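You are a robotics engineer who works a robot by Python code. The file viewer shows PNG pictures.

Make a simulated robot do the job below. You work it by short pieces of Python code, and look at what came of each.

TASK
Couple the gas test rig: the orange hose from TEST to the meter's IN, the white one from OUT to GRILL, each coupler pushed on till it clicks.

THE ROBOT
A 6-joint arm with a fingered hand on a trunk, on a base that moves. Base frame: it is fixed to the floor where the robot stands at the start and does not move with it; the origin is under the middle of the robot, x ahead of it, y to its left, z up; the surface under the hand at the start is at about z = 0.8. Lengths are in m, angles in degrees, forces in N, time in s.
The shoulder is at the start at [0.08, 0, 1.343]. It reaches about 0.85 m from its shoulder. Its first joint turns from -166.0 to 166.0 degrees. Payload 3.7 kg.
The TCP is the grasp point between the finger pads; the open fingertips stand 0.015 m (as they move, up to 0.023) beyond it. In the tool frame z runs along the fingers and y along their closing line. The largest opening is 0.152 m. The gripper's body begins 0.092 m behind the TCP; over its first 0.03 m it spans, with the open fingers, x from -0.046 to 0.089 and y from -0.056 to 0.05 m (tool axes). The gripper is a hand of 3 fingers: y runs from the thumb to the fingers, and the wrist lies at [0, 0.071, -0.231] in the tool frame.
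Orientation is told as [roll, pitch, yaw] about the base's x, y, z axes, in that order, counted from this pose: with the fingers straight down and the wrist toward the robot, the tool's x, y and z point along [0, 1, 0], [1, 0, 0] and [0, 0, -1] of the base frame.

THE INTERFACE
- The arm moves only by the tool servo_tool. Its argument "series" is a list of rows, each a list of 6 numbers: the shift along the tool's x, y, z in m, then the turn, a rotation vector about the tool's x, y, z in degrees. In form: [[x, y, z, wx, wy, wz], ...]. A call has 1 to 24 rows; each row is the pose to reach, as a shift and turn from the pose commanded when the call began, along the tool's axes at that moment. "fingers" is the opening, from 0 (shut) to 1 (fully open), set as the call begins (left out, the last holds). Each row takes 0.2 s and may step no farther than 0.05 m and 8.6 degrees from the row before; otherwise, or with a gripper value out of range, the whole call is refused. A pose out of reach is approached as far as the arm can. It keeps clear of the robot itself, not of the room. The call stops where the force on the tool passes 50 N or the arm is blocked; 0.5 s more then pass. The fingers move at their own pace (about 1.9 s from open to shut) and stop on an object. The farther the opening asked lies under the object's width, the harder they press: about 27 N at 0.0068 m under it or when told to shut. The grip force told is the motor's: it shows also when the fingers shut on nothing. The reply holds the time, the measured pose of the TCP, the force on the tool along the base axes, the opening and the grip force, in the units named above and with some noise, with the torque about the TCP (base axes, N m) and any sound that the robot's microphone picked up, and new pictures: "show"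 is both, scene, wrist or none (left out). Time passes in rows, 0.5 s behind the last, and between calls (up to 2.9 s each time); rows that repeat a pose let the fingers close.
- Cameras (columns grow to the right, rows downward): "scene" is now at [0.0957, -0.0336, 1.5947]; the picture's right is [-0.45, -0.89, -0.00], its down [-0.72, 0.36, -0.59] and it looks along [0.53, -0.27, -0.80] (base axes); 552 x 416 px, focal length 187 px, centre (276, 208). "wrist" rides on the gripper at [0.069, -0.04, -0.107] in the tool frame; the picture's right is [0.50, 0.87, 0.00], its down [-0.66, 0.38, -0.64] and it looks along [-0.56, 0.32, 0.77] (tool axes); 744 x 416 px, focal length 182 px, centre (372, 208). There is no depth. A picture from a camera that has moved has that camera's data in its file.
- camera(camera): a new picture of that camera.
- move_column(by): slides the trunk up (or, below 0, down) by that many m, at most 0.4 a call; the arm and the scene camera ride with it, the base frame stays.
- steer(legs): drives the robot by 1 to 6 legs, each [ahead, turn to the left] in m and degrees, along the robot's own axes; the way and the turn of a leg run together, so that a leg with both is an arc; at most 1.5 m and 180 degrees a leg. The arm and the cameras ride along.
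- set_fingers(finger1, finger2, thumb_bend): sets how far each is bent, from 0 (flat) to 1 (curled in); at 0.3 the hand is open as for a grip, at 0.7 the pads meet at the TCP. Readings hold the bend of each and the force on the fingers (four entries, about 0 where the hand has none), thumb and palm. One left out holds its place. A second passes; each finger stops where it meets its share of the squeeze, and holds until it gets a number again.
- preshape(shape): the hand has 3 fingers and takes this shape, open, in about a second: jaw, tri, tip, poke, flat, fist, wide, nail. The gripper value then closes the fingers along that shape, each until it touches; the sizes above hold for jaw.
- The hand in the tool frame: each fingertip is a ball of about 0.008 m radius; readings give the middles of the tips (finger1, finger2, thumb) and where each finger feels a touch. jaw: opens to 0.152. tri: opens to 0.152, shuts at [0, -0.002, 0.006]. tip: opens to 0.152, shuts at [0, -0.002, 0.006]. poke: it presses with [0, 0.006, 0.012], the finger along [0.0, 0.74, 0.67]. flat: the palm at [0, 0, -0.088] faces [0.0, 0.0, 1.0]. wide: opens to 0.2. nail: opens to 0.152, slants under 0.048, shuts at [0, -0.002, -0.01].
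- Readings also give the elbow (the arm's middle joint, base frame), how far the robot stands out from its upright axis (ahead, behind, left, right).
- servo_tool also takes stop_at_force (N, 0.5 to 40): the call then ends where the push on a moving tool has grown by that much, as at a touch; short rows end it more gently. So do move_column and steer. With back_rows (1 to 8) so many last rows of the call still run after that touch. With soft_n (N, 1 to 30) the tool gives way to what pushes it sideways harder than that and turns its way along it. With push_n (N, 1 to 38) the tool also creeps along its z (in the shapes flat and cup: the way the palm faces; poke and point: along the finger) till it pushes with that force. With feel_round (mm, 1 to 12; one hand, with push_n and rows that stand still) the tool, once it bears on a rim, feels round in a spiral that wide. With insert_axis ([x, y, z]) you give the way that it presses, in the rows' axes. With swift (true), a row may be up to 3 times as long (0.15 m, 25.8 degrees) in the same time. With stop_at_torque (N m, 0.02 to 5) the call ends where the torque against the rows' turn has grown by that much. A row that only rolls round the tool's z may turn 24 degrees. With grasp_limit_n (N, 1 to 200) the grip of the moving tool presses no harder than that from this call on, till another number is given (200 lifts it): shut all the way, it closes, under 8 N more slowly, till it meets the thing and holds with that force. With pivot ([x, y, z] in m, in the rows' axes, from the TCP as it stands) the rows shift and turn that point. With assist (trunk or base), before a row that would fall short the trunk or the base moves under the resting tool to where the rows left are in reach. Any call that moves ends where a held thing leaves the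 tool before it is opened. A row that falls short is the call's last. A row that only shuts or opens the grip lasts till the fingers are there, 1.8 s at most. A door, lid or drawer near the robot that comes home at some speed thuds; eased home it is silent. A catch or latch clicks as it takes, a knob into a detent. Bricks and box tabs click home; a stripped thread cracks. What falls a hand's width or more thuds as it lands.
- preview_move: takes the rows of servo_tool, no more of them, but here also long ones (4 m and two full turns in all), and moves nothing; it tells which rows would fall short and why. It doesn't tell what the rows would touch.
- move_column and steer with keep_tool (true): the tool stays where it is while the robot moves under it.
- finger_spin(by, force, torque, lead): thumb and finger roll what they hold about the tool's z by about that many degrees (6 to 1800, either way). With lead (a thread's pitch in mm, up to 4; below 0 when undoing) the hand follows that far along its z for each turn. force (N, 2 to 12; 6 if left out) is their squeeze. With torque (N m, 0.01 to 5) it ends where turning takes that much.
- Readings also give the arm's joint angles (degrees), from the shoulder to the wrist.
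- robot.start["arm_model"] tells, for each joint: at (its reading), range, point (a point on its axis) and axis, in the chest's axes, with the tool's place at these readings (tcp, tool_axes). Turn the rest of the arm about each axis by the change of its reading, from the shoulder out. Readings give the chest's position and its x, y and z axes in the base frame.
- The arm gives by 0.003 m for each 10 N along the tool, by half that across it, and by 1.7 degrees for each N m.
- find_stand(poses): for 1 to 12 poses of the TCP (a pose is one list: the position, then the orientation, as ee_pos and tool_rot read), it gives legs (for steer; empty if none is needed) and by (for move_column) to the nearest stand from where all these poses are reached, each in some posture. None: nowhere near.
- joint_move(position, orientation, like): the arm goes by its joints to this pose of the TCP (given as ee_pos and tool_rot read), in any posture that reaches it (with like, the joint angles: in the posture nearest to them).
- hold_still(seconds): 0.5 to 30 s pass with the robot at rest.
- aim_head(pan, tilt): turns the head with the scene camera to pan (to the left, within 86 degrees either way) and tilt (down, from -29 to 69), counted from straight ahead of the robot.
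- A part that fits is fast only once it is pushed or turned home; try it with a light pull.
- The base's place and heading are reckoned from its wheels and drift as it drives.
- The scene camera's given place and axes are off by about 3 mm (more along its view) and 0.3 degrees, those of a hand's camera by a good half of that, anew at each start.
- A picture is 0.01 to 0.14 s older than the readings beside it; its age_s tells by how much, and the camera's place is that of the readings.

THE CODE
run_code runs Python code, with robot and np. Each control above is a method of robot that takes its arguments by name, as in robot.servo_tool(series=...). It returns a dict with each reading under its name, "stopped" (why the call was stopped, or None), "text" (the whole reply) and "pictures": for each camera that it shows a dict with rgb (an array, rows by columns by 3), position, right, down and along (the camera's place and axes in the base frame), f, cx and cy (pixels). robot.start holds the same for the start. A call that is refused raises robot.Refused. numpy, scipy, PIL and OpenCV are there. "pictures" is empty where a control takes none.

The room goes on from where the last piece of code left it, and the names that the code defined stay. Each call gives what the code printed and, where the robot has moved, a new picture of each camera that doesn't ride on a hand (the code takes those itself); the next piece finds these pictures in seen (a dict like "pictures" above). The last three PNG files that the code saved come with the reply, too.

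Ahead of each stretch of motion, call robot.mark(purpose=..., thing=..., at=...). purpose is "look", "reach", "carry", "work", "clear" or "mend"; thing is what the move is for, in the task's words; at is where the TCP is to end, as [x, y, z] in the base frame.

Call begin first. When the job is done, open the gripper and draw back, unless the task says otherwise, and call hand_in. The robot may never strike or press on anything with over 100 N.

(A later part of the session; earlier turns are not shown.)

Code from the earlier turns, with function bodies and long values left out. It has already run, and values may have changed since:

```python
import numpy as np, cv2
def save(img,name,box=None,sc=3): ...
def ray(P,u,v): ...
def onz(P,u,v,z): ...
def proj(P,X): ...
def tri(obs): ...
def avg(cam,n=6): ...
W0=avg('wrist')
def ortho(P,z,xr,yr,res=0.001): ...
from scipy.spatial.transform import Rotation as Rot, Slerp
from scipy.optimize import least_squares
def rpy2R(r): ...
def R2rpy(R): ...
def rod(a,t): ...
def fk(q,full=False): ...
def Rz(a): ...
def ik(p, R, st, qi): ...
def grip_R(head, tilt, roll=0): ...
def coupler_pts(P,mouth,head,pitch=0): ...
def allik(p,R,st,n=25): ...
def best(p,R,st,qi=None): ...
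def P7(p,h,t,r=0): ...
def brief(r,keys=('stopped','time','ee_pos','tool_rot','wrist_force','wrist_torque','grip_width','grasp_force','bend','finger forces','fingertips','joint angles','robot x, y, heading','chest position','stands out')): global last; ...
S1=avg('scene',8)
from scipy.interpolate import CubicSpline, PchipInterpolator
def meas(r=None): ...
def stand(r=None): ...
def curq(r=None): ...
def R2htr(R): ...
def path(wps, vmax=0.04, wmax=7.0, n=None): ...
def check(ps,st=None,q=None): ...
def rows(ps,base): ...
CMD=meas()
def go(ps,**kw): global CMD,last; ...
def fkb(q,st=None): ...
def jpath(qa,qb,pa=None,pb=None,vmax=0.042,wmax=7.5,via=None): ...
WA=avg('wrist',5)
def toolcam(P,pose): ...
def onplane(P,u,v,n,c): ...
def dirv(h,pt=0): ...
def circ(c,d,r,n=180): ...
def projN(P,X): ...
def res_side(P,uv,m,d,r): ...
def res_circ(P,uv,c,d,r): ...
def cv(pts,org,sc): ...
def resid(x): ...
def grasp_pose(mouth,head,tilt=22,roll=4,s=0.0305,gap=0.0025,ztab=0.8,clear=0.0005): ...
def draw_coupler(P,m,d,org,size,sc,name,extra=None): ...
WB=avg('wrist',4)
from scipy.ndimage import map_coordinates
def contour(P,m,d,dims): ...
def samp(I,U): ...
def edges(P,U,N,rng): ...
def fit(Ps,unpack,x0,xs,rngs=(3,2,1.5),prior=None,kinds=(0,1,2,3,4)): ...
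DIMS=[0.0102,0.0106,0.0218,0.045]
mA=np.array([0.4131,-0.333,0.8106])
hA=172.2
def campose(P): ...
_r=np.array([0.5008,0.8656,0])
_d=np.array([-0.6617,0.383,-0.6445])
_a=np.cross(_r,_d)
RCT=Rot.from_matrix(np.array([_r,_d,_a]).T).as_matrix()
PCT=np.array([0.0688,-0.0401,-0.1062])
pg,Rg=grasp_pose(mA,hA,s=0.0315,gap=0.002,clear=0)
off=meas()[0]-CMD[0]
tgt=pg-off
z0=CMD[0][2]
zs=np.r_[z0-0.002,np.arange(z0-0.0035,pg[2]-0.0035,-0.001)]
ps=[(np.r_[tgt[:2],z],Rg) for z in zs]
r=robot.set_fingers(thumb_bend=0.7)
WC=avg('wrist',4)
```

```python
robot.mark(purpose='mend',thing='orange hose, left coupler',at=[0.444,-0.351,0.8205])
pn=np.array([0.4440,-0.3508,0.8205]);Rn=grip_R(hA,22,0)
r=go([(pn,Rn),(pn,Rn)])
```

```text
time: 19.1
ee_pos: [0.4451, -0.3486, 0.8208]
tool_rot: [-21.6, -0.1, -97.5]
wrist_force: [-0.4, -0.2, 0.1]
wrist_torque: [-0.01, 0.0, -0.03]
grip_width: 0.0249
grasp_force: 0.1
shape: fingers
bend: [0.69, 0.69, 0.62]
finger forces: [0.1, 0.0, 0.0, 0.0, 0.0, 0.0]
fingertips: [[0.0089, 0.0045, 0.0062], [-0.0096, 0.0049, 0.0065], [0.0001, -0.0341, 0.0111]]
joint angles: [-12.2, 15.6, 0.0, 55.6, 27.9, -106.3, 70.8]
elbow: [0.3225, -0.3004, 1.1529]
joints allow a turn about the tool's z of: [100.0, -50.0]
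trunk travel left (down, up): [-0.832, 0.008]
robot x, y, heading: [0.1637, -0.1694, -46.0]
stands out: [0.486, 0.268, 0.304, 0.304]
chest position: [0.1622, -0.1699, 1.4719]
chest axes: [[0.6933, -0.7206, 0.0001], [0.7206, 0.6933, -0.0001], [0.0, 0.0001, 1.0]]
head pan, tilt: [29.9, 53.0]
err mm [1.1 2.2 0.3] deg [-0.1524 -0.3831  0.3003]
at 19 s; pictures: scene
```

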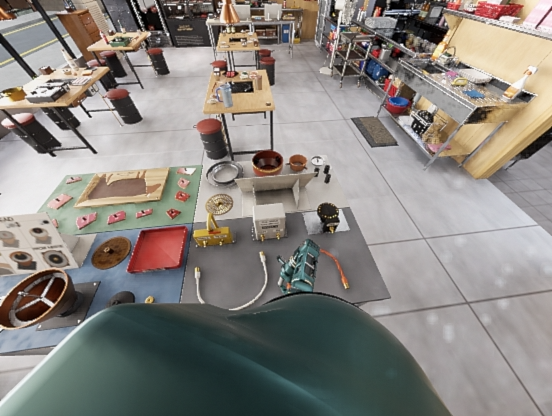

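```python
robot.mark(purpose='reach',thing='orange hose, left coupler',at=[0.444,-0.351,0.8205])
r=robot.set_fingers(thumb_bend=0.7);brief(r)
WC=avg('wrist',4)
draw_coupler(WC,mA,dirv(hA),(280,105),(180,140),7,'a.png')
```

```text
time: 20.2
ee_pos: [0.445, -0.349, 0.8209]
tool_rot: [-21.5, 0.0, -97.5]
wrist_force: [-0.5, 1.3, 0.5]
mean force: [-0.23, 0.64, 1.09]
wrist_torque: [0.06, 0.0, 0.0]
grip_width: 0.0182
grasp_force: 26.4
shape: fingers
bend: [0.68, 0.68, 0.66]
finger forces: [13.8, 11.2, 0.0, 0.0, 27.0, 0.0]
fingertips: [[0.0101, 0.0064, 0.0068], [-0.0097, 0.0062, 0.0074], [-0.0004, -0.0255, 0.0109]]
touch: [[0.0104, 0.0006, 0.0071], [-0.0108, 0.0009, 0.0151], [0.0002, -0.0209, 0.0113]]
joint angles: [-12.1, 15.7, 0.0, 55.6, 27.9, -106.3, 70.7]
elbow: [0.3231, -0.2965, 1.1527]
trunk travel left (down, up): [-0.832, 0.008]
robot x, y, heading: [0.1637, -0.1694, -46.0]
stands out: [0.486, 0.268, 0.304, 0.304]
chest position: [0.1622, -0.17, 1.4719]
chest axes: [[0.6934, -0.7206, 0.0001], [0.7206, 0.6934, 0.0], [0.0, 0.0001, 1.0]]
head pan, tilt: [29.9, 53.0]
at 20 s; pictures: scene, a.png
```

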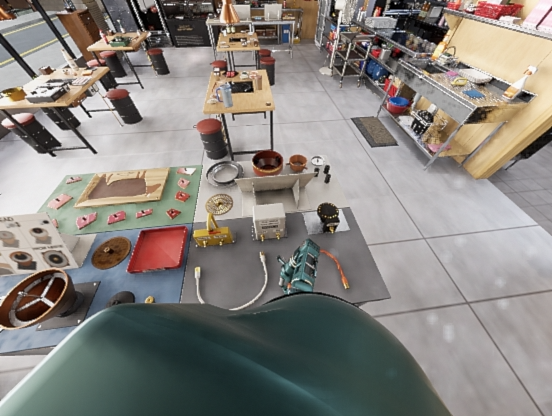

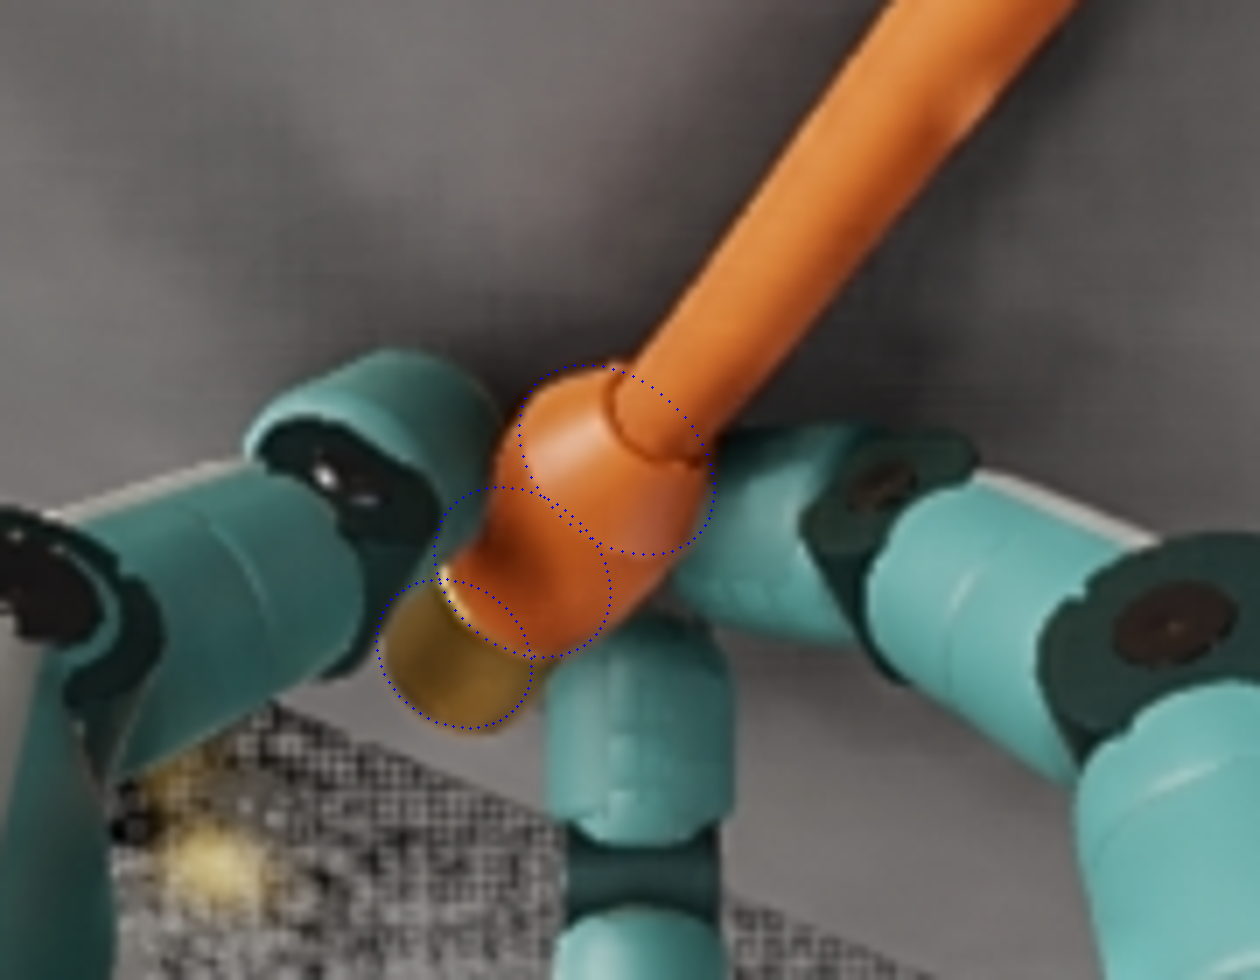

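```python
def inhand(P,x0=None,prior_w=1.0):
    T=dict(P);T['position']=PCT;T['right']=RCT[:,0];T['down']=RCT[:,1];T['along']=RCT[:,2]
    def un(x):
        d=np.array([-np.cos(np.radians(x[3]))*np.cos(np.radians(x[4])),np.cos(np.radians(x[3]))*np.sin(np.radians(x[4])),np.sin(np.radians(x[3]))])
        return x[:3],d,DIMS
    x=fit([T],un,x0 if x0 is not None else [-0.030,-0.0105,0.0225,21.5,0],[.001,.001,.001,1,1])
    m,d,_=un(x);return x,m,d,T
xA,mT,dT,T=inhand(WC)
print('grip point',mT+dT*(-mT[0]/dT[0]), 's',mT[0]/dT[0])
draw_coupler(T,mT,dT,(280,105),(180,140),7,'a.png')
st=stand()
for zc in (1.28,1.30,1.32,1.34):
    out=[]
    for p in [(0.648,-0.002,0.893),(0.74,0.022,0.877),(0.725,-0.055,0.877),(0.66,-0.045,0.88)]:
        q=best(p,grip_R(-9,22),(st[0],st[1],st[2],zc)); out.append(None if q is None else q.round().tolist())
    print(zc,out)
```

```text
fit [-0.0267 -0.0113  0.0213 21.5777  0.212 ] n 42 med 0.13
grip point [ 0.     -0.0114  0.0108] s 0.028697847386754616
1.28 [None, [-83.0, 53.0, 42.0, -44.0, -109.0, -46.0], [-77.0, 39.0, 70.0, -48.0, -114.0, -61.0], None]
1.3 [None, [-83.0, 54.0, 36.0, -43.0, -105.0, -42.0], [-77.0, 39.0, 67.0, -47.0, -112.0, -58.0], None]
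1.32 [None, [-83.0, 56.0, 27.0, -42.0, -100.0, -37.0], [-77.0, 38.0, 63.0, -46.0, -109.0, -55.0], None]
1.34 [None, None, [-77.0, 38.0, 59.0, -45.0, -106.0, -52.0], None]
at 20 s; pictures: a.png
```

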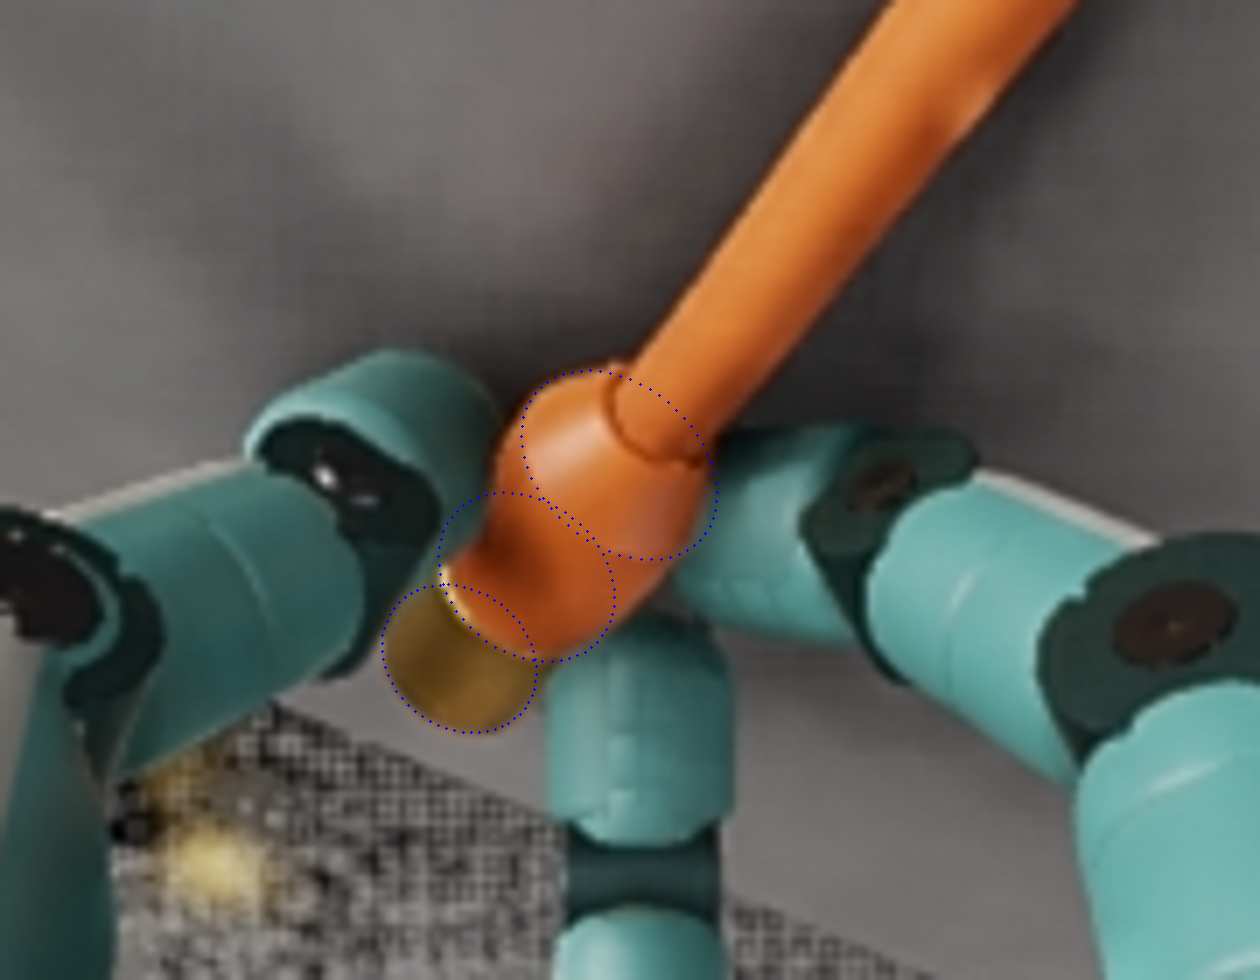

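```python
for ro in (10,18):
  for zc in (1.30,1.32,1.34):
    out=[]
    for p in [(0.665,-0.004,0.89),(0.74,0.022,0.877),(0.725,-0.055,0.877),(0.675,-0.047,0.877)]:
        q=best(p,grip_R(-9,22,ro),(st[0],st[1],st[2],zc)); out.append(None if q is None else q.round().tolist())
    print(ro,zc,out)
ps=path([(CMD[0],(hA,22,0)),((0.452,-0.345,0.85),(165,19,3)),((0.485,-0.31,0.89),(135,15,5)),((0.545,-0.22,0.955),(85,12,5)),((0.615,-0.10,1.015),(30,16,10)),((0.665,-0.004,1.05),(-9,22,15))],wmax=7.8)
print(len(ps));print(check(ps))
```

```text
10 1.3 [None, [-80.0, 45.0, 55.0, -36.0, -107.0, -46.0], [-73.0, 35.0, 76.0, -38.0, -111.0, -58.0], None]
10 1.32 [None, [-80.0, 45.0, 51.0, -36.0, -103.0, -44.0], [-73.0, 34.0, 73.0, -38.0, -108.0, -56.0], [-77.0, 27.0, 86.0, -39.0, -114.0, -57.0]]
10 1.34 [[-82.0, 29.0, 80.0, -38.0, -115.0, -50.0], [-80.0, 46.0, 46.0, -35.0, -99.0, -41.0], [-73.0, 33.0, 70.0, -37.0, -105.0, -53.0], [-77.0, 26.0, 83.0, -38.0, -111.0, -54.0]]
18 1.3 [None, [-77.0, 41.0, 65.0, -30.0, -106.0, -47.0], [-70.0, 32.0, 83.0, -31.0, -109.0, -58.0], None]
18 1.32 [None, [-77.0, 40.0, 62.0, -30.0, -102.0, -45.0], [-70.0, 31.0, 80.0, -30.0, -106.0, -56.0], [-74.0, 24.0, 92.0, -32.0, -112.0, -55.0]]
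18 1.34 [[-79.0, 25.0, 87.0, -32.0, -113.0, -49.0], [-77.0, 40.0, 58.0, -29.0, -99.0, -43.0], [-70.0, 30.0, 77.0, -30.0, -103.0, -54.0], [-74.0, 23.0, 89.0, -31.0, -109.0, -53.0]]
26
[[ -12.    14.    62.    29.  -108.    75.     0. ]
 [ -12.    10.    73.    32.  -109.    83.     0. ]
 [ -13.     8.    79.    34.  -107.    91.     0. ]
 [ -13.     6.    84.    36.  -103.    99.     0. ]
 [ -14.     5.    88.    37.  -100.   107.     0. ]
 [ -16.     3.    92.    38.   -96.   115.     0. ]
 [ -18.     1.    96.    37.   -92.   123.     0. ]
 [ -20.    -0.   100.    35.   -88.   133.     0. ]
 [ -23.    -2.   104.    32.   -84.   142.     0. ]
 [ -27.    -3.   107.    28.   -80.   153.     0. ]
 [ -31.    -3.   110.    22.   -77.   164.     0. ]
 [ -36.    -3.   112.    15.   -75.   172.    15. ]
 [ -40.    -2.   113.     8.   -75.   172.    61.4]
 [ -45.    -0.   114.     1.   -78.   172.   106.7]
 [ -49.     3.   113.    -6.   -81.   172.   148.4]
 [ -53.     7.   112.   -11.   -85.   172.   185.9]
 [ -56.    11.   109.   -16.   -90.   172.   219.9]
 [ -58.    16.   106.   -20.   -93.   172.   251.7]
 [ -60.    21.   102.   -23.   -97.   172.   282.1]
 [ -61.    25.    97.   -26.  -100.   172.   312.2]
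 [ -63.    30.    91.   -29.  -102.   172.   342.7]
 [ -64.    36.    85.   -30.  -104.   172.   374.6]
 [ -64.    41.    76.   -32.  -105.   172.   408.6]
 [ -65.    48.    65.   -32.  -104.   172.   446.8]
 [ -65.    58.    47.   -32.   -99.   172.   489.3]
 [ -68.    73.    15.   -36.   -85.   172.   543.3]]
at 20 s; pictures: none, as the robot has not moved
```

```python
pe=np.array([0.665,-0.004,1.03]);Re=grip_R(-9,22,16)
qe=best(pe,Re,stand());print(qe)
qv1=np.array([-22,14,78,22,-111,58.]);qv2=np.array([-50,24,84,-3,-112,8.])
ps=jpath(curq(),qe,CMD,(pe,Re),via=[qv1,qv2])
for p,R in ps: print(p,R2htr(R).round(),(p+R@mT).round(3))
print(len(ps));print(robot.preview_move(series=rows(ps[:24],CMD))['text'])
```

```text
[ -80.0938   26.6686   86.8605  -33.6697 -114.5473  -50.2963]
[ 0.4552 -0.3571  0.8283] [173.  20.   1.] [ 0.424 -0.342  0.817]
[ 0.4772 -0.3658  0.8429] [176.  15.   3.] [ 0.447 -0.353  0.829]
[ 0.5006 -0.3703  0.858 ] [-179.   11.    6.] [ 0.47  -0.361  0.841]
[ 0.5221 -0.37    0.8709] [-174.    7.    8.] [ 0.492 -0.365  0.852]
[ 0.5412 -0.3654  0.8812] [-168.    4.   11.] [ 0.512 -0.364  0.86 ]
[ 0.5596 -0.3587  0.8893] [-162.    2.   13.] [ 0.532 -0.361  0.867]
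[ 0.5805 -0.3528  0.8988] [-156.    0.   16.] [ 0.554 -0.359  0.875]
[ 0.6018 -0.3455  0.9092] [-150.   -1.   18.] [ 0.577 -0.355  0.885]
[ 0.6229 -0.3363  0.9203] [-144.   -2.   21.] [ 0.601 -0.35   0.895]
[ 0.6432 -0.3252  0.9318] [-137.   -3.   24.] [ 0.624 -0.342  0.907]
[ 0.6623 -0.3121  0.9435] [-131.   -3.   27.] [ 0.646 -0.331  0.918]
[ 0.6798 -0.2969  0.9552] [-124.   -2.   29.] [ 0.666 -0.319  0.93 ]
[ 0.6953 -0.28    0.9666] [-117.   -2.   32.] [ 0.685 -0.304  0.942]
[ 0.7085 -0.2613  0.9772] [-109.   -0.   34.] [ 0.702 -0.287  0.953]
[ 0.7188 -0.2413  0.9866] [-102.    2.   35.] [ 0.716 -0.269  0.963]
[ 0.7257 -0.2202  0.9941] [-93.   4.  36.] [ 0.726 -0.248  0.972]
[ 0.7294 -0.1986  0.9999] [-85.   6.  37.] [ 0.734 -0.227  0.979]
[ 0.7313 -0.1769  1.0054] [-77.   9.  37.] [ 0.739 -0.206  0.985]
[ 0.7313 -0.1551  1.0104] [-68.  12.  36.] [ 0.743 -0.183  0.991]
[ 0.7295 -0.1336  1.0149] [-60.  14.  35.] [ 0.744 -0.161  0.997]
[ 0.7257 -0.1125  1.0188] [-52.  17.  34.] [ 0.743 -0.139  1.002]
[ 0.7202 -0.092   1.0221] [-44.  19.  32.] [ 0.741 -0.117  1.006]
[ 0.7129 -0.0725  1.0249] [-37.  20.  29.] [ 0.736 -0.096  1.01 ]
[ 0.704  -0.0541  1.027 ] [-30.  21.  27.] [ 0.73  -0.075  1.013]
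[ 0.6935 -0.037   1.0285] [-23.  22.  24.] [ 0.721 -0.056  1.015]
[ 0.6816 -0.0213  1.0295] [-17.  22.  20.] [ 0.711 -0.038  1.017]
[ 0.6705 -0.0092  1.0299] [-11.  22.  17.] [ 0.701 -0.023  1.017]
[ 0.665 -0.004  1.03 ] [-9. 22. 16.] [ 0.696 -0.017  1.017]
28
every row is in reach
fingertips at the last pose, as now bent (base frame): [[0.7, -0.038, 1.019], [0.715, -0.05, 1.026], [0.696, -0.068, 1.006]]
at 20 s; pictures: scene
```

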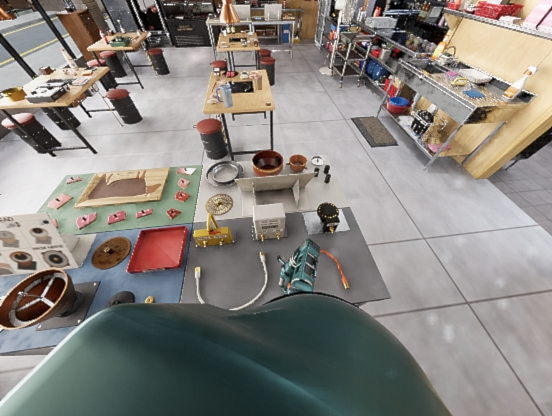

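```python
def lean_for(p,h,t0,r0,qi,st=None,lim=-111):
    st=st or stand()
    def f(x):
        q,e=ik(p,grip_R(h,x[0],x[1]),st,qi)
        return [0.02*(x[0]-t0),0.02*(x[1]-r0),max(0,lim-q[4])*0.5,e*200]
    from scipy.optimize import minimize
    best_=None
    for g in ([t0,r0],[t0-10,r0+25],[t0-20,r0+40]):
        s=minimize(lambda x:np.sum(np.square(f(x))),g,method='Nelder-Mead',options=dict(xatol=0.5,fatol=1e-3,initial_simplex=np.array(g)+np.array([[0,0],[5,0],[0,5.]])))
        if best_ is None or s.fun<best_.fun: best_=s
    q,e=ik(p,grip_R(h,*best_.x),st,qi);return best_.x,q,e
q=curq()
for p,h in [((0.465,-0.35,0.865),176),((0.51,-0.335,0.91),195),((0.555,-0.29,0.95),225),((0.595,-0.22,0.985),260),((0.63,-0.14,1.01),295),((0.655,-0.06,1.025),328),((0.665,-0.004,1.03),351)]:
    x,q,e=lean_for(np.array(p),h,15,5,q);print(p,h,x.round(),q.round(),round(e*1000,1))
```

```text
(0.465, -0.35, 0.865) 176 [13.  9.] [ -17.    7.   82.   26. -111.   75.] 0.0
(0.51, -0.335, 0.91) 195 [ 2. 23.] [ -30.    1.  101.   15. -111.   65.] 0.0
(0.555, -0.29, 0.95) 225 [ 0. 36.] [ -45.   -2.  110.    3. -111.   45.] 0.0
(0.595, -0.22, 0.985) 260 [ 7. 44.] [ -57.   -2.  114.   -7. -111.   23.] 0.0
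(0.63, -0.14, 1.01) 295 [16. 45.] [ -65.    4.  113.  -13. -111.    0.] 0.0
(0.655, -0.06, 1.025) 328 [27. 36.] [ -74.   13.  104.  -23. -111.  -22.] 0.0
(0.665, -0.004, 1.03) 351 [30. 17.] [ -83.   23.   90.  -38. -111.  -44.] 0.0
at 20 s; pictures: none, as the robot has not moved
```

```python
wps=[(CMD[0],(hA,22,0)),((0.462,-0.35,0.862),(175,14,9)),((0.51,-0.335,0.91),(195,3,23)),((0.555,-0.29,0.95),(225,1,36)),((0.595,-0.22,0.985),(260,7,44)),((0.63,-0.14,1.01),(295,16,44)),((0.655,-0.06,1.025),(328,24,36)),((0.665,-0.004,1.03),(351,24,21))]
ps=path(wps,wmax=7.6)
c=check(ps);print(len(ps),c[:,4].min(),c[:,6].max())
k=17
pv=robot.preview_move(series=rows(ps[:k],CMD))['text'];print(pv)
if 'every row' in pv:
    robot.mark(purpose='carry',thing='orange hose coupler to TEST',at=[0.73,-0.02,0.877])
    r=go(ps[:k]); rest=ps[k:]
    S=avg('scene',4);Wx=avg('wrist',2);save(S['rgb'],'s.png',(185,195,365,315),7);save(Wx['rgb'],'w.png',None,2)
```

```text
30 -112.0 0.1
every row is in reach
fingertips at the last pose, as now bent (base frame): [[0.614, -0.188, 0.99], [0.611, -0.208, 0.992], [0.593, -0.199, 0.966]]
time: 24.2
ee_pos: [0.6041, -0.1924, 0.9903]
tool_rot: [-9.3, -44.0, -0.1]
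wrist_force: [0.1, -1.1, -1.7]
wrist_torque: [0.01, 0.06, -0.04]
grip_width: 0.0182
grasp_force: 26.0
shape: fingers
bend: [0.67, 0.68, 0.66]
finger forces: [12.7, 12.8, 0.0, 0.0, 25.5, 0.0]
fingertips: [[0.0114, 0.0059, 0.0069], [-0.0097, 0.0062, 0.0074], [-0.0004, -0.0242, 0.0111]]
touch: [[0.0113, 0.0015, 0.0075], [-0.0104, 0.0, 0.0118], [0.0006, -0.0198, 0.0111]]
joint angles: [-60.3, -0.2, 0.0, 114.0, -8.4, -111.8, 17.3]
elbow: [0.2517, -0.2196, 1.1301]
joints allow a turn about the tool's z of: [140.0, -190.0]
trunk travel left (down, up): [-0.832, 0.008]
robot x, y, heading: [0.1637, -0.1694, -46.0]
stands out: [0.353, 0.268, 0.341, 0.304]
chest position: [0.1623, -0.1701, 1.4719]
chest axes: [[0.6934, -0.7206, 0.0], [0.7206, 0.6934, 0.0], [0.0001, 0.0, 1.0]]
head pan, tilt: [29.9, 53.0]
err mm [-0.715   7.377  -2.1757] deg [-0.1215  0.0009  0.549 ]
at 24 s; pictures: scene, s.png, w.png
```

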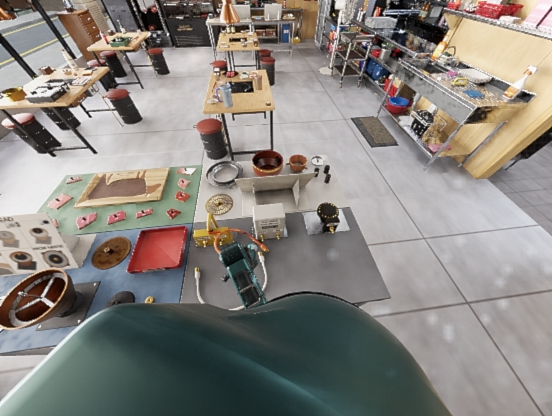

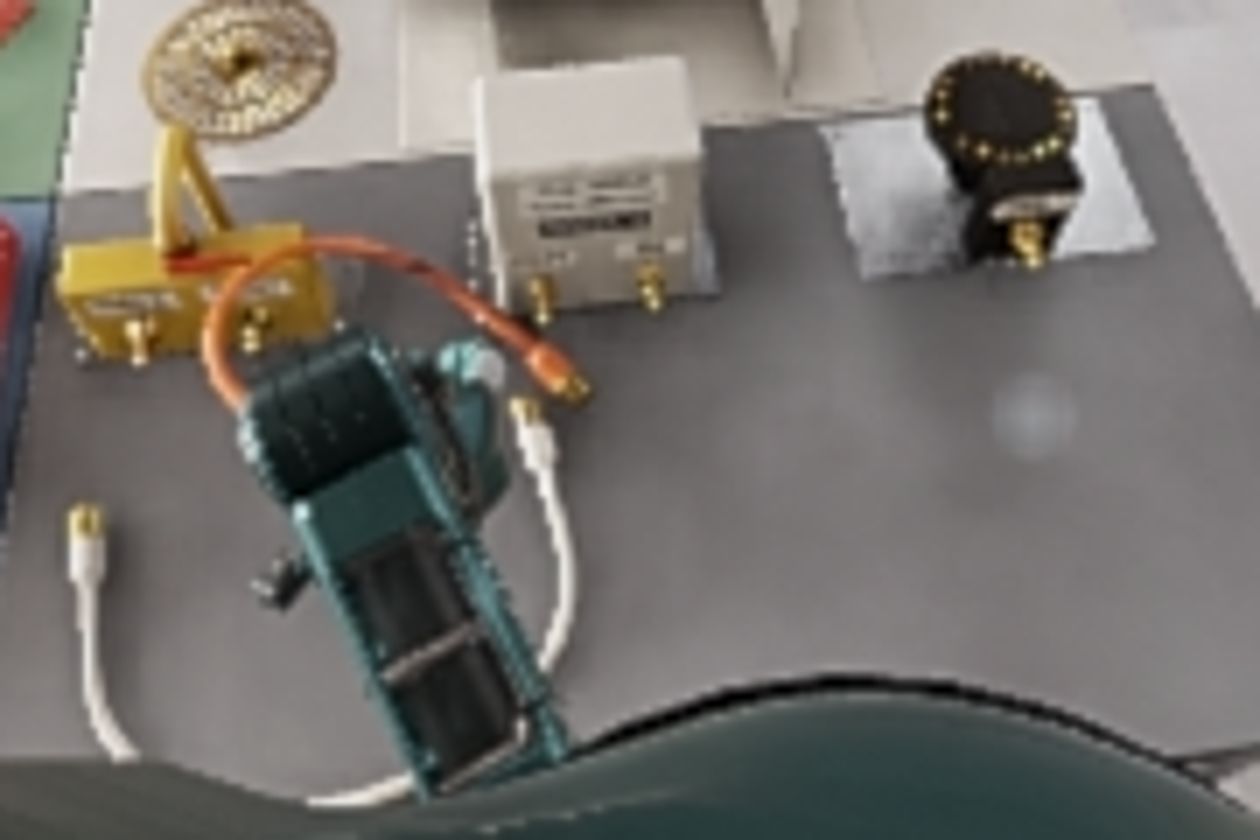

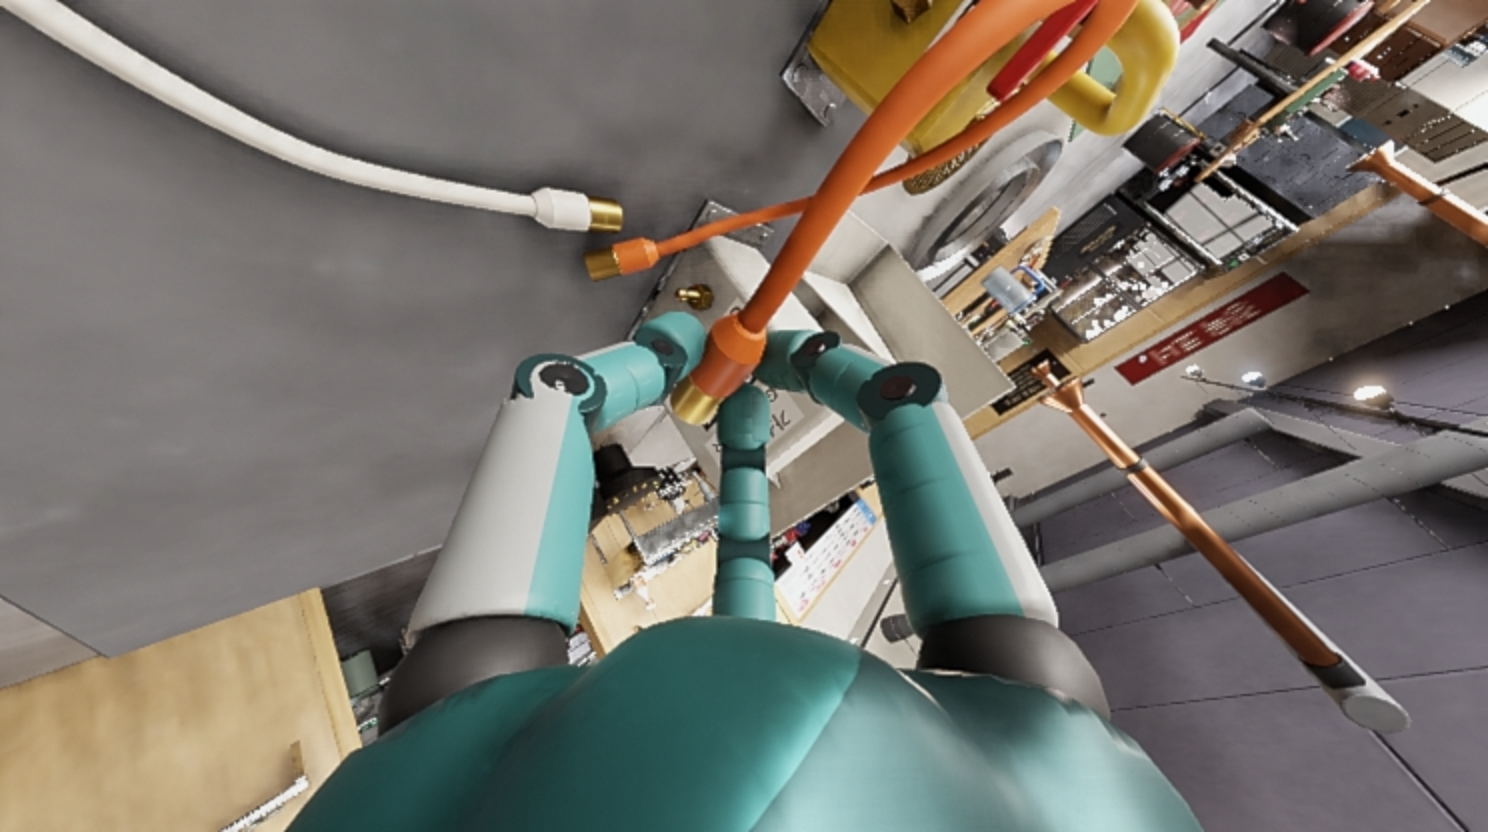

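```python
S2=avg('scene',8);W2=avg('wrist',4)
save(W2['rgb'],'a.png',(380,0,620,130),6)
save(S2['rgb'],'b.png',(190,210,280,265),14)
def hosemask(P):
    I=P['rgb'].astype(float);hsv=cv2.cvtColor(P['rgb'],cv2.COLOR_RGB2HSV)
    return (hsv[...,0]>=5)&(hsv[...,0]<=14)&(hsv[...,1]>110)&(hsv[...,2]>90)
wpts=[(760,310),(820,215),(870,145),(930,75),(1000,15),(1115,15),(1070,62),(1010,115),(950,152),(880,183),(800,207),(720,228),(660,250)]
spts=[(238,400),(213,350),(222,300),(255,265),(300,247),(350,243),(400,258),(450,288),(500,325),(535,352)]
sp=np.array([[185+a/7,195+b/7] for a,b in spts]);t=np.linspace(0,len(sp)-1,300);spd=CubicSpline(np.arange(len(sp)),sp)(t)
for a,b in wpts:
    o,d=ray(W2,a/2,b/2);L=np.arange(0.05,0.45,0.001);X=o+L[:,None]*d;U=projN(S2,X)
    D=np.linalg.norm(U[:,None]-spd[None],axis=2).min(1)
    idx=[i for i in range(1,len(L)-1) if D[i]<=D[i-1] and D[i]<D[i+1] and D[i]<1]
    print((a,b),[X[i].round(3).tolist() for i in idx])
print('lever tip',tri([(S1,185+283/8,195+299/8),(W2,1000/2,92/2)]))
print('B mouth',tri([(S2,185+582/7,195+397/7),(W2,590/2,266/2)]),'B neck',tri([(S2,185+537/7,195+352/7),(W2,656/2,250/2)]))
```

```text
(760, 310) [[0.691, -0.221, 0.925]]
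(820, 215) [[0.768, -0.18, 0.876]]
(870, 145) [[0.81, -0.134, 0.852]]
(930, 75) [[0.806, -0.087, 0.861]]
(1000, 15) [[0.765, -0.059, 0.897]]
(1115, 15) [[0.632, -0.076, 0.988], [0.698, -0.059, 0.965]]
(1070, 62) [[0.725, -0.066, 0.955]]
(1010, 115) [[0.75, -0.084, 0.942]]
(950, 152) [[0.768, -0.108, 0.922]]
(880, 183) [[0.783, -0.143, 0.891]]
(800, 207) [[0.772, -0.187, 0.855]]
(720, 228) [[0.732, -0.23, 0.829]]
(660, 250) [[0.693, -0.26, 0.82]]
lever tip (array([ 0.7688, -0.078 ,  0.9221]), [array([ 0.1, -0. ]), array([ 0.3, -0.3])])
B mouth (array([ 0.6504, -0.286 ,  0.8104]), [array([0.3, 0.5]), array([2.2, 0.2])]) B neck (array([ 0.6933, -0.2621,  0.8177]), [array([0.2, 0.2]), array([ 0.9, -0. ])])
at 24 s; pictures: a.png, b.png
```

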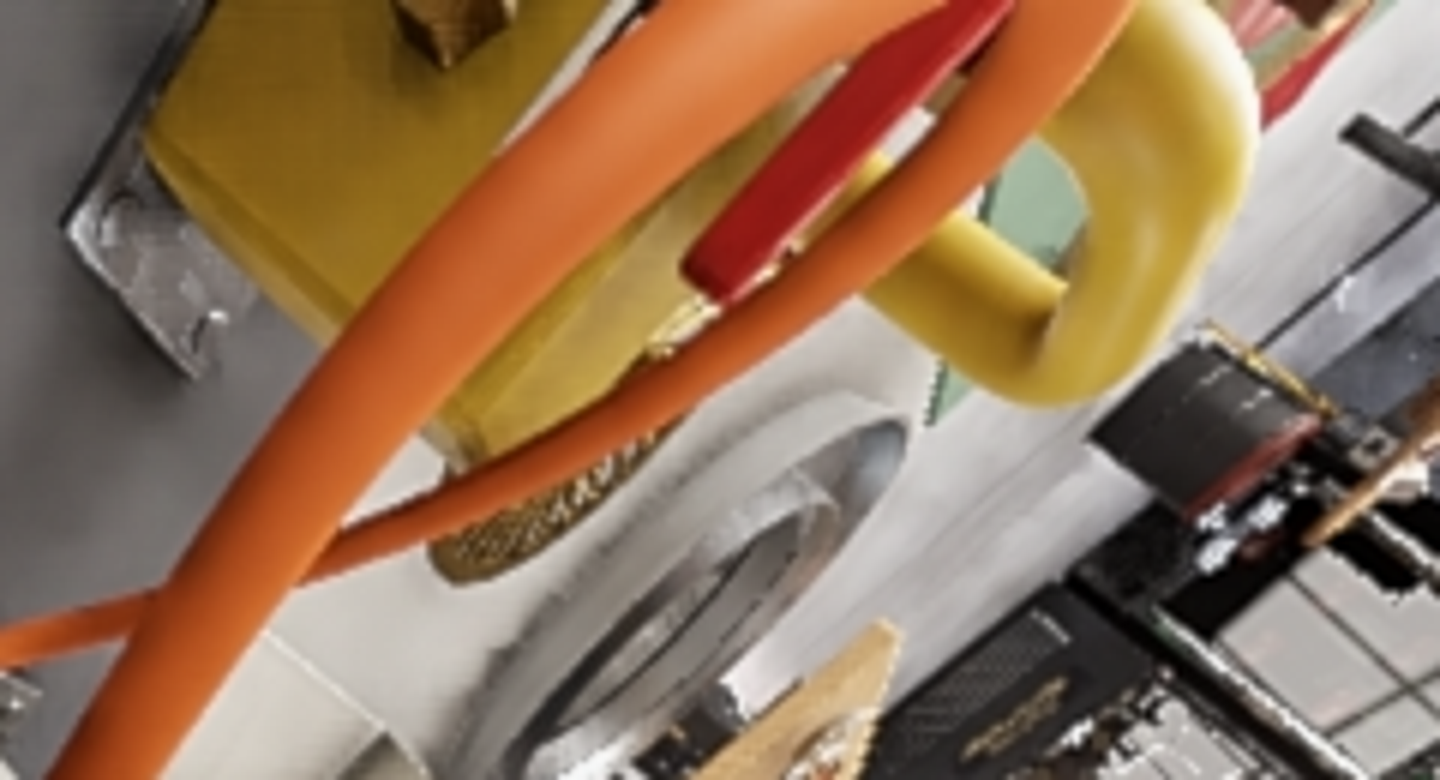

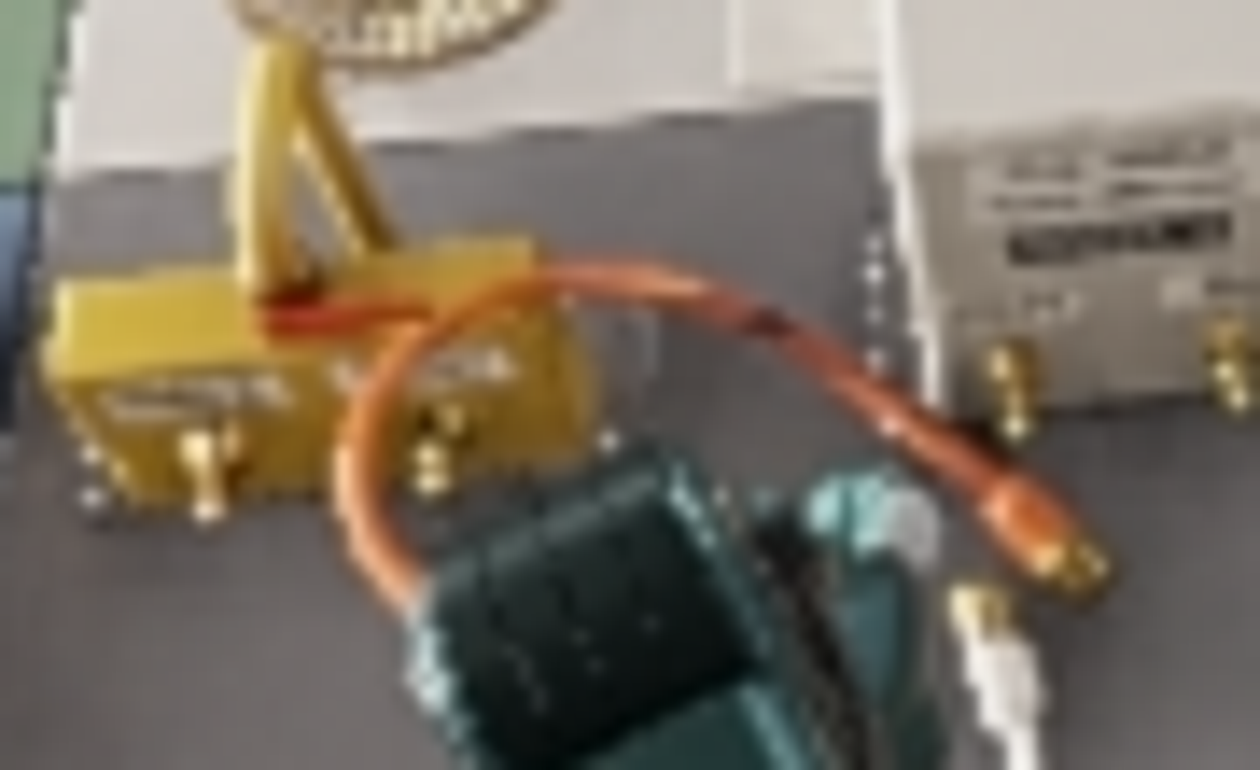

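```python
CMD=meas()
print(R2htr(CMD[1]))
q=curq()
for p,h in [((0.56,-0.205,1.01),272),((0.545,-0.19,1.03),290),((0.55,-0.19,1.04),315),((0.57,-0.22,1.03),338),((0.59,-0.28,0.98),351),((0.61,-0.325,0.92),351),((0.625,-0.333,0.875),351)]:
    x,q,e=lean_for(np.array(p),h,12,15,q,lim=-112);print(p,h,x.round(),q.round(),round(e*1000,1))
xA,mT,dT,T=inhand(W2,[-0.028,-0.011,0.015,12,0])
draw_coupler(T,mT,dT,(280,105),(180,140),7,'a.png')
print('grip point',mT+dT*(-mT[0]/dT[0]), 's',mT[0]/dT[0])
```

```text
[-90.1   9.3  44. ]
(0.56, -0.205, 1.01) 272 [ 8. 47.] [ -58.   -9.  126.   -7. -112.   13.] 0.0
(0.545, -0.19, 1.03) 290 [13. 48.] [ -59.  -13.  133.   -9. -112.   -3.] 0.0
(0.55, -0.19, 1.04) 315 [22. 43.] [ -55.  -11.  134.  -14. -112.  -28.] 0.0
(0.57, -0.22, 1.03) 338 [26. 25.] [ -52.   -3.  128.  -27. -112.  -61.] 0.0
(0.59, -0.28, 0.98) 351 [12. 15.] [ -40.    7.  108.  -27. -105.  -91.] 0.0
(0.61, -0.325, 0.92) 351 [12. 15.] [-33.  10.  91. -24. -89. -90.] 0.0
(0.625, -0.333, 0.875) 351 [12. 15.] [-32.  13.  77. -25. -79. -86.] 0.1
fit [-0.028  -0.0097  0.0191 15.4668  1.2624] n 40 med 0.26
grip point [ 0.     -0.0103  0.0114] s 0.029014659689864913
at 24 s; pictures: a.png
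```

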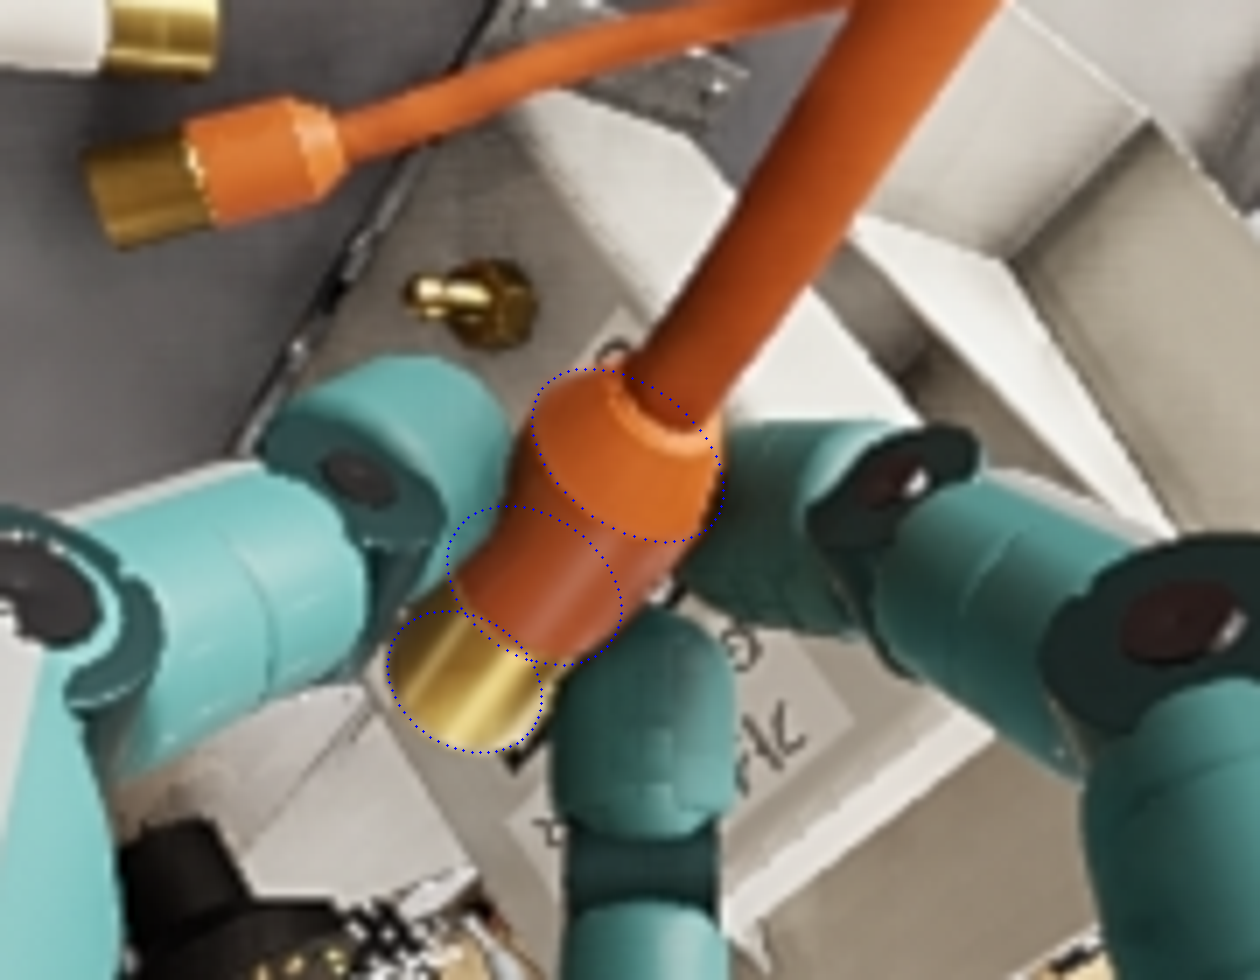

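```python
wps=[(CMD[0],(269.9,9.3,44)),((0.562,-0.203,1.015),(272,8,49)),((0.545,-0.185,1.04),(290,14,50)),((0.55,-0.18,1.05),(315,24,45)),((0.57,-0.20,1.04),(338,28,29))]
ps=path(wps,vmax=0.025,wmax=7.0)
c=check(ps);print(len(ps),c[:,4].min(),c[:,6].max())
pv=robot.preview_move(series=rows(ps,CMD))['text'];print(pv)
if 'every row' in pv:
    robot.mark(purpose='carry',thing='orange hose coupler to the meter IN',at=[0.68,-0.34,0.86])
    r=go(ps)
    S3=avg('scene',4);W3=avg('wrist',3);save(S3['rgb'],'s.png',(185,195,365,315),7);save(W3['rgb'],'w.png',None,2)
```

```text
15 -112.0 0.0
every row is in reach
fingertips at the last pose, as now bent (base frame): [[0.567, -0.192, 1.034], [0.583, -0.203, 1.043], [0.568, -0.221, 1.021]]
time: 27.8
ee_pos: [0.5697, -0.2051, 1.0424]
tool_rot: [-28.3, -28.8, 68.1]
wrist_force: [-0.2, 0.3, -0.6]
wrist_torque: [-0.04, -0.01, 0.0]
grip_width: 0.0183
grasp_force: 24.9
shape: fingers
bend: [0.67, 0.67, 0.66]
finger forces: [12.0, 12.9, 0.0, 0.0, 24.9, 0.1]
fingertips: [[0.0115, 0.0065, 0.007], [-0.0106, 0.0065, 0.0085], [-0.0004, -0.0242, 0.0111]]
touch: [[0.0113, 0.0011, 0.0067], [-0.0096, 0.0006, 0.0104], [0.0007, -0.019, 0.0108]]
joint angles: [-53.3, -5.0, 0.0, 130.8, -24.5, -111.4, -56.4]
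elbow: [0.2241, -0.2269, 1.1298]
joints allow a turn about the tool's z of: [0.0, -100.0]
trunk travel left (down, up): [-0.832, 0.008]
robot x, y, heading: [0.1637, -0.1694, -46.0]
stands out: [0.339, 0.268, 0.304, 0.304]
chest position: [0.1623, -0.17, 1.4719]
chest axes: [[0.6934, -0.7206, 0.0], [0.7206, 0.6934, 0.0], [0.0, 0.0, 1.0]]
head pan, tilt: [29.9, 53.0]
err mm [-0.3 -5.1  2.4] deg [-0.2837 -0.1688 -0.045 ]
at 28 s; pictures: scene, s.png, w.png
```

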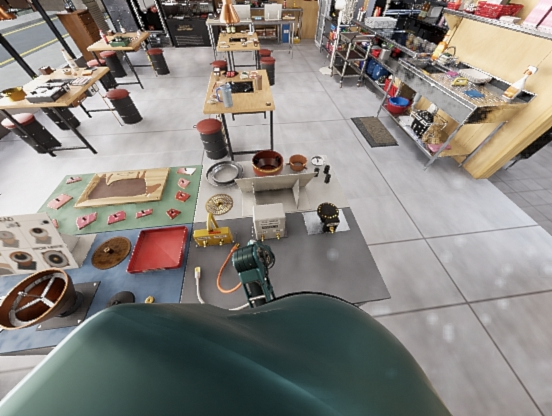

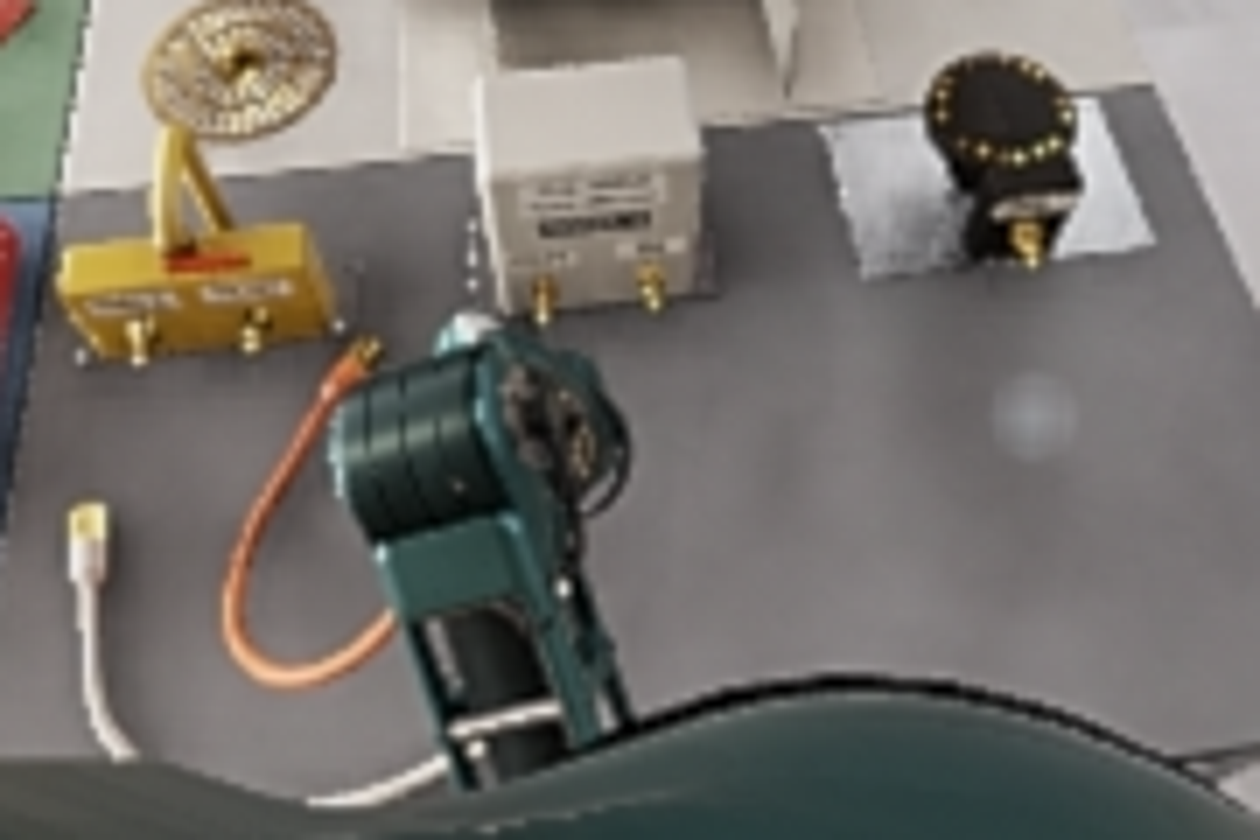

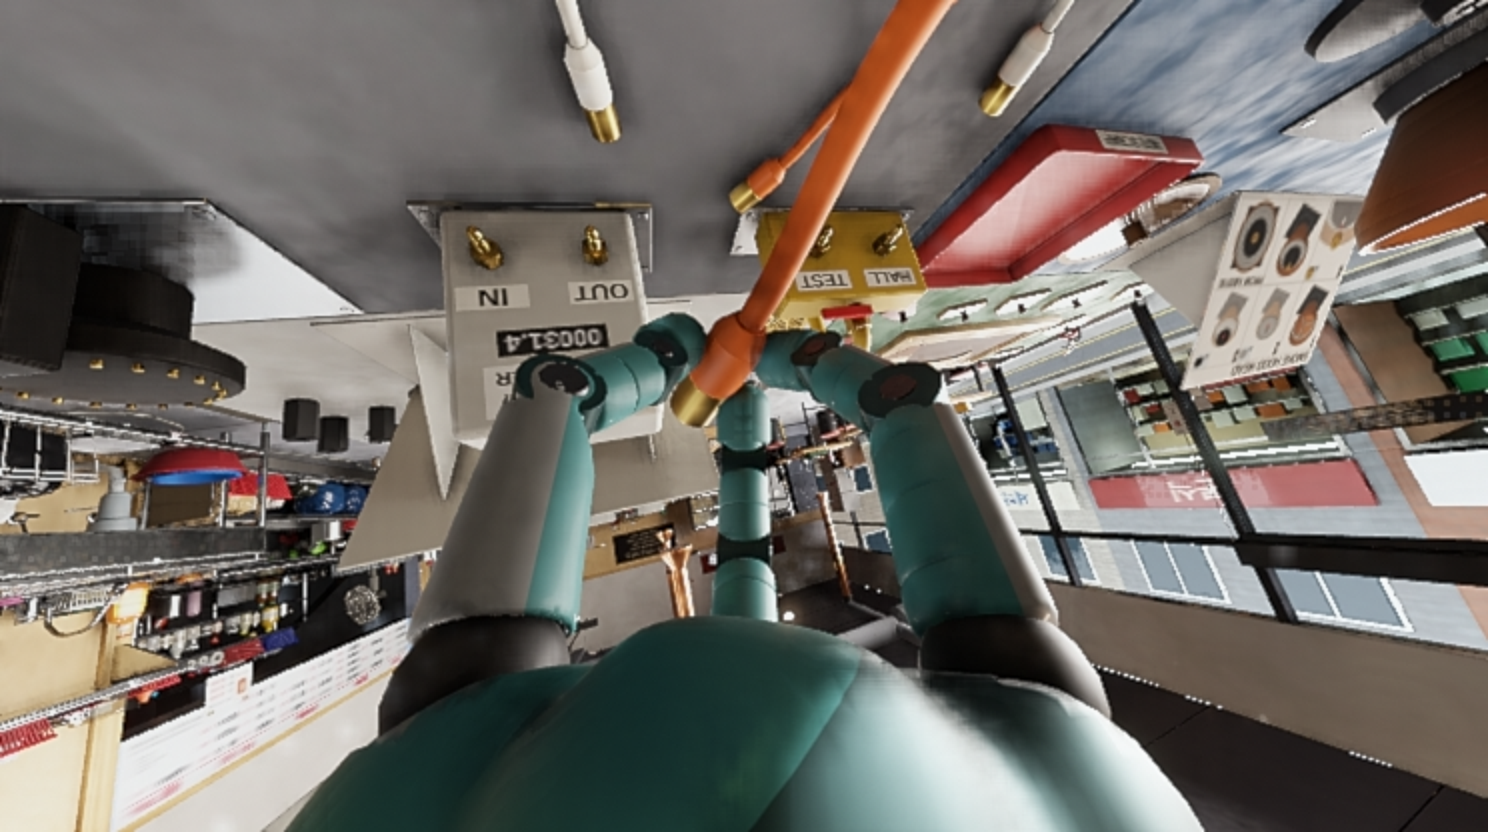

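```python
xA,mT,dT,T=inhand(W3,xA)
print('grip point',mT+dT*(-mT[0]/dT[0]), 's',mT[0]/dT[0])
draw_coupler(T,mT,dT,(310,130),(100,100),9,'a.png')
save(W3['rgb'],'b.png',(195,90,335,165),10)
save(W2['rgb'],'c.png',(325,125,375,170),16)
```

```text
fit [-0.0288 -0.0095  0.0183 12.4388  0.8434] n 44 med 0.23
grip point [ 0.    -0.01   0.012] s 0.029474750234663522
at 28 s; pictures: a.png, b.png, c.png
```

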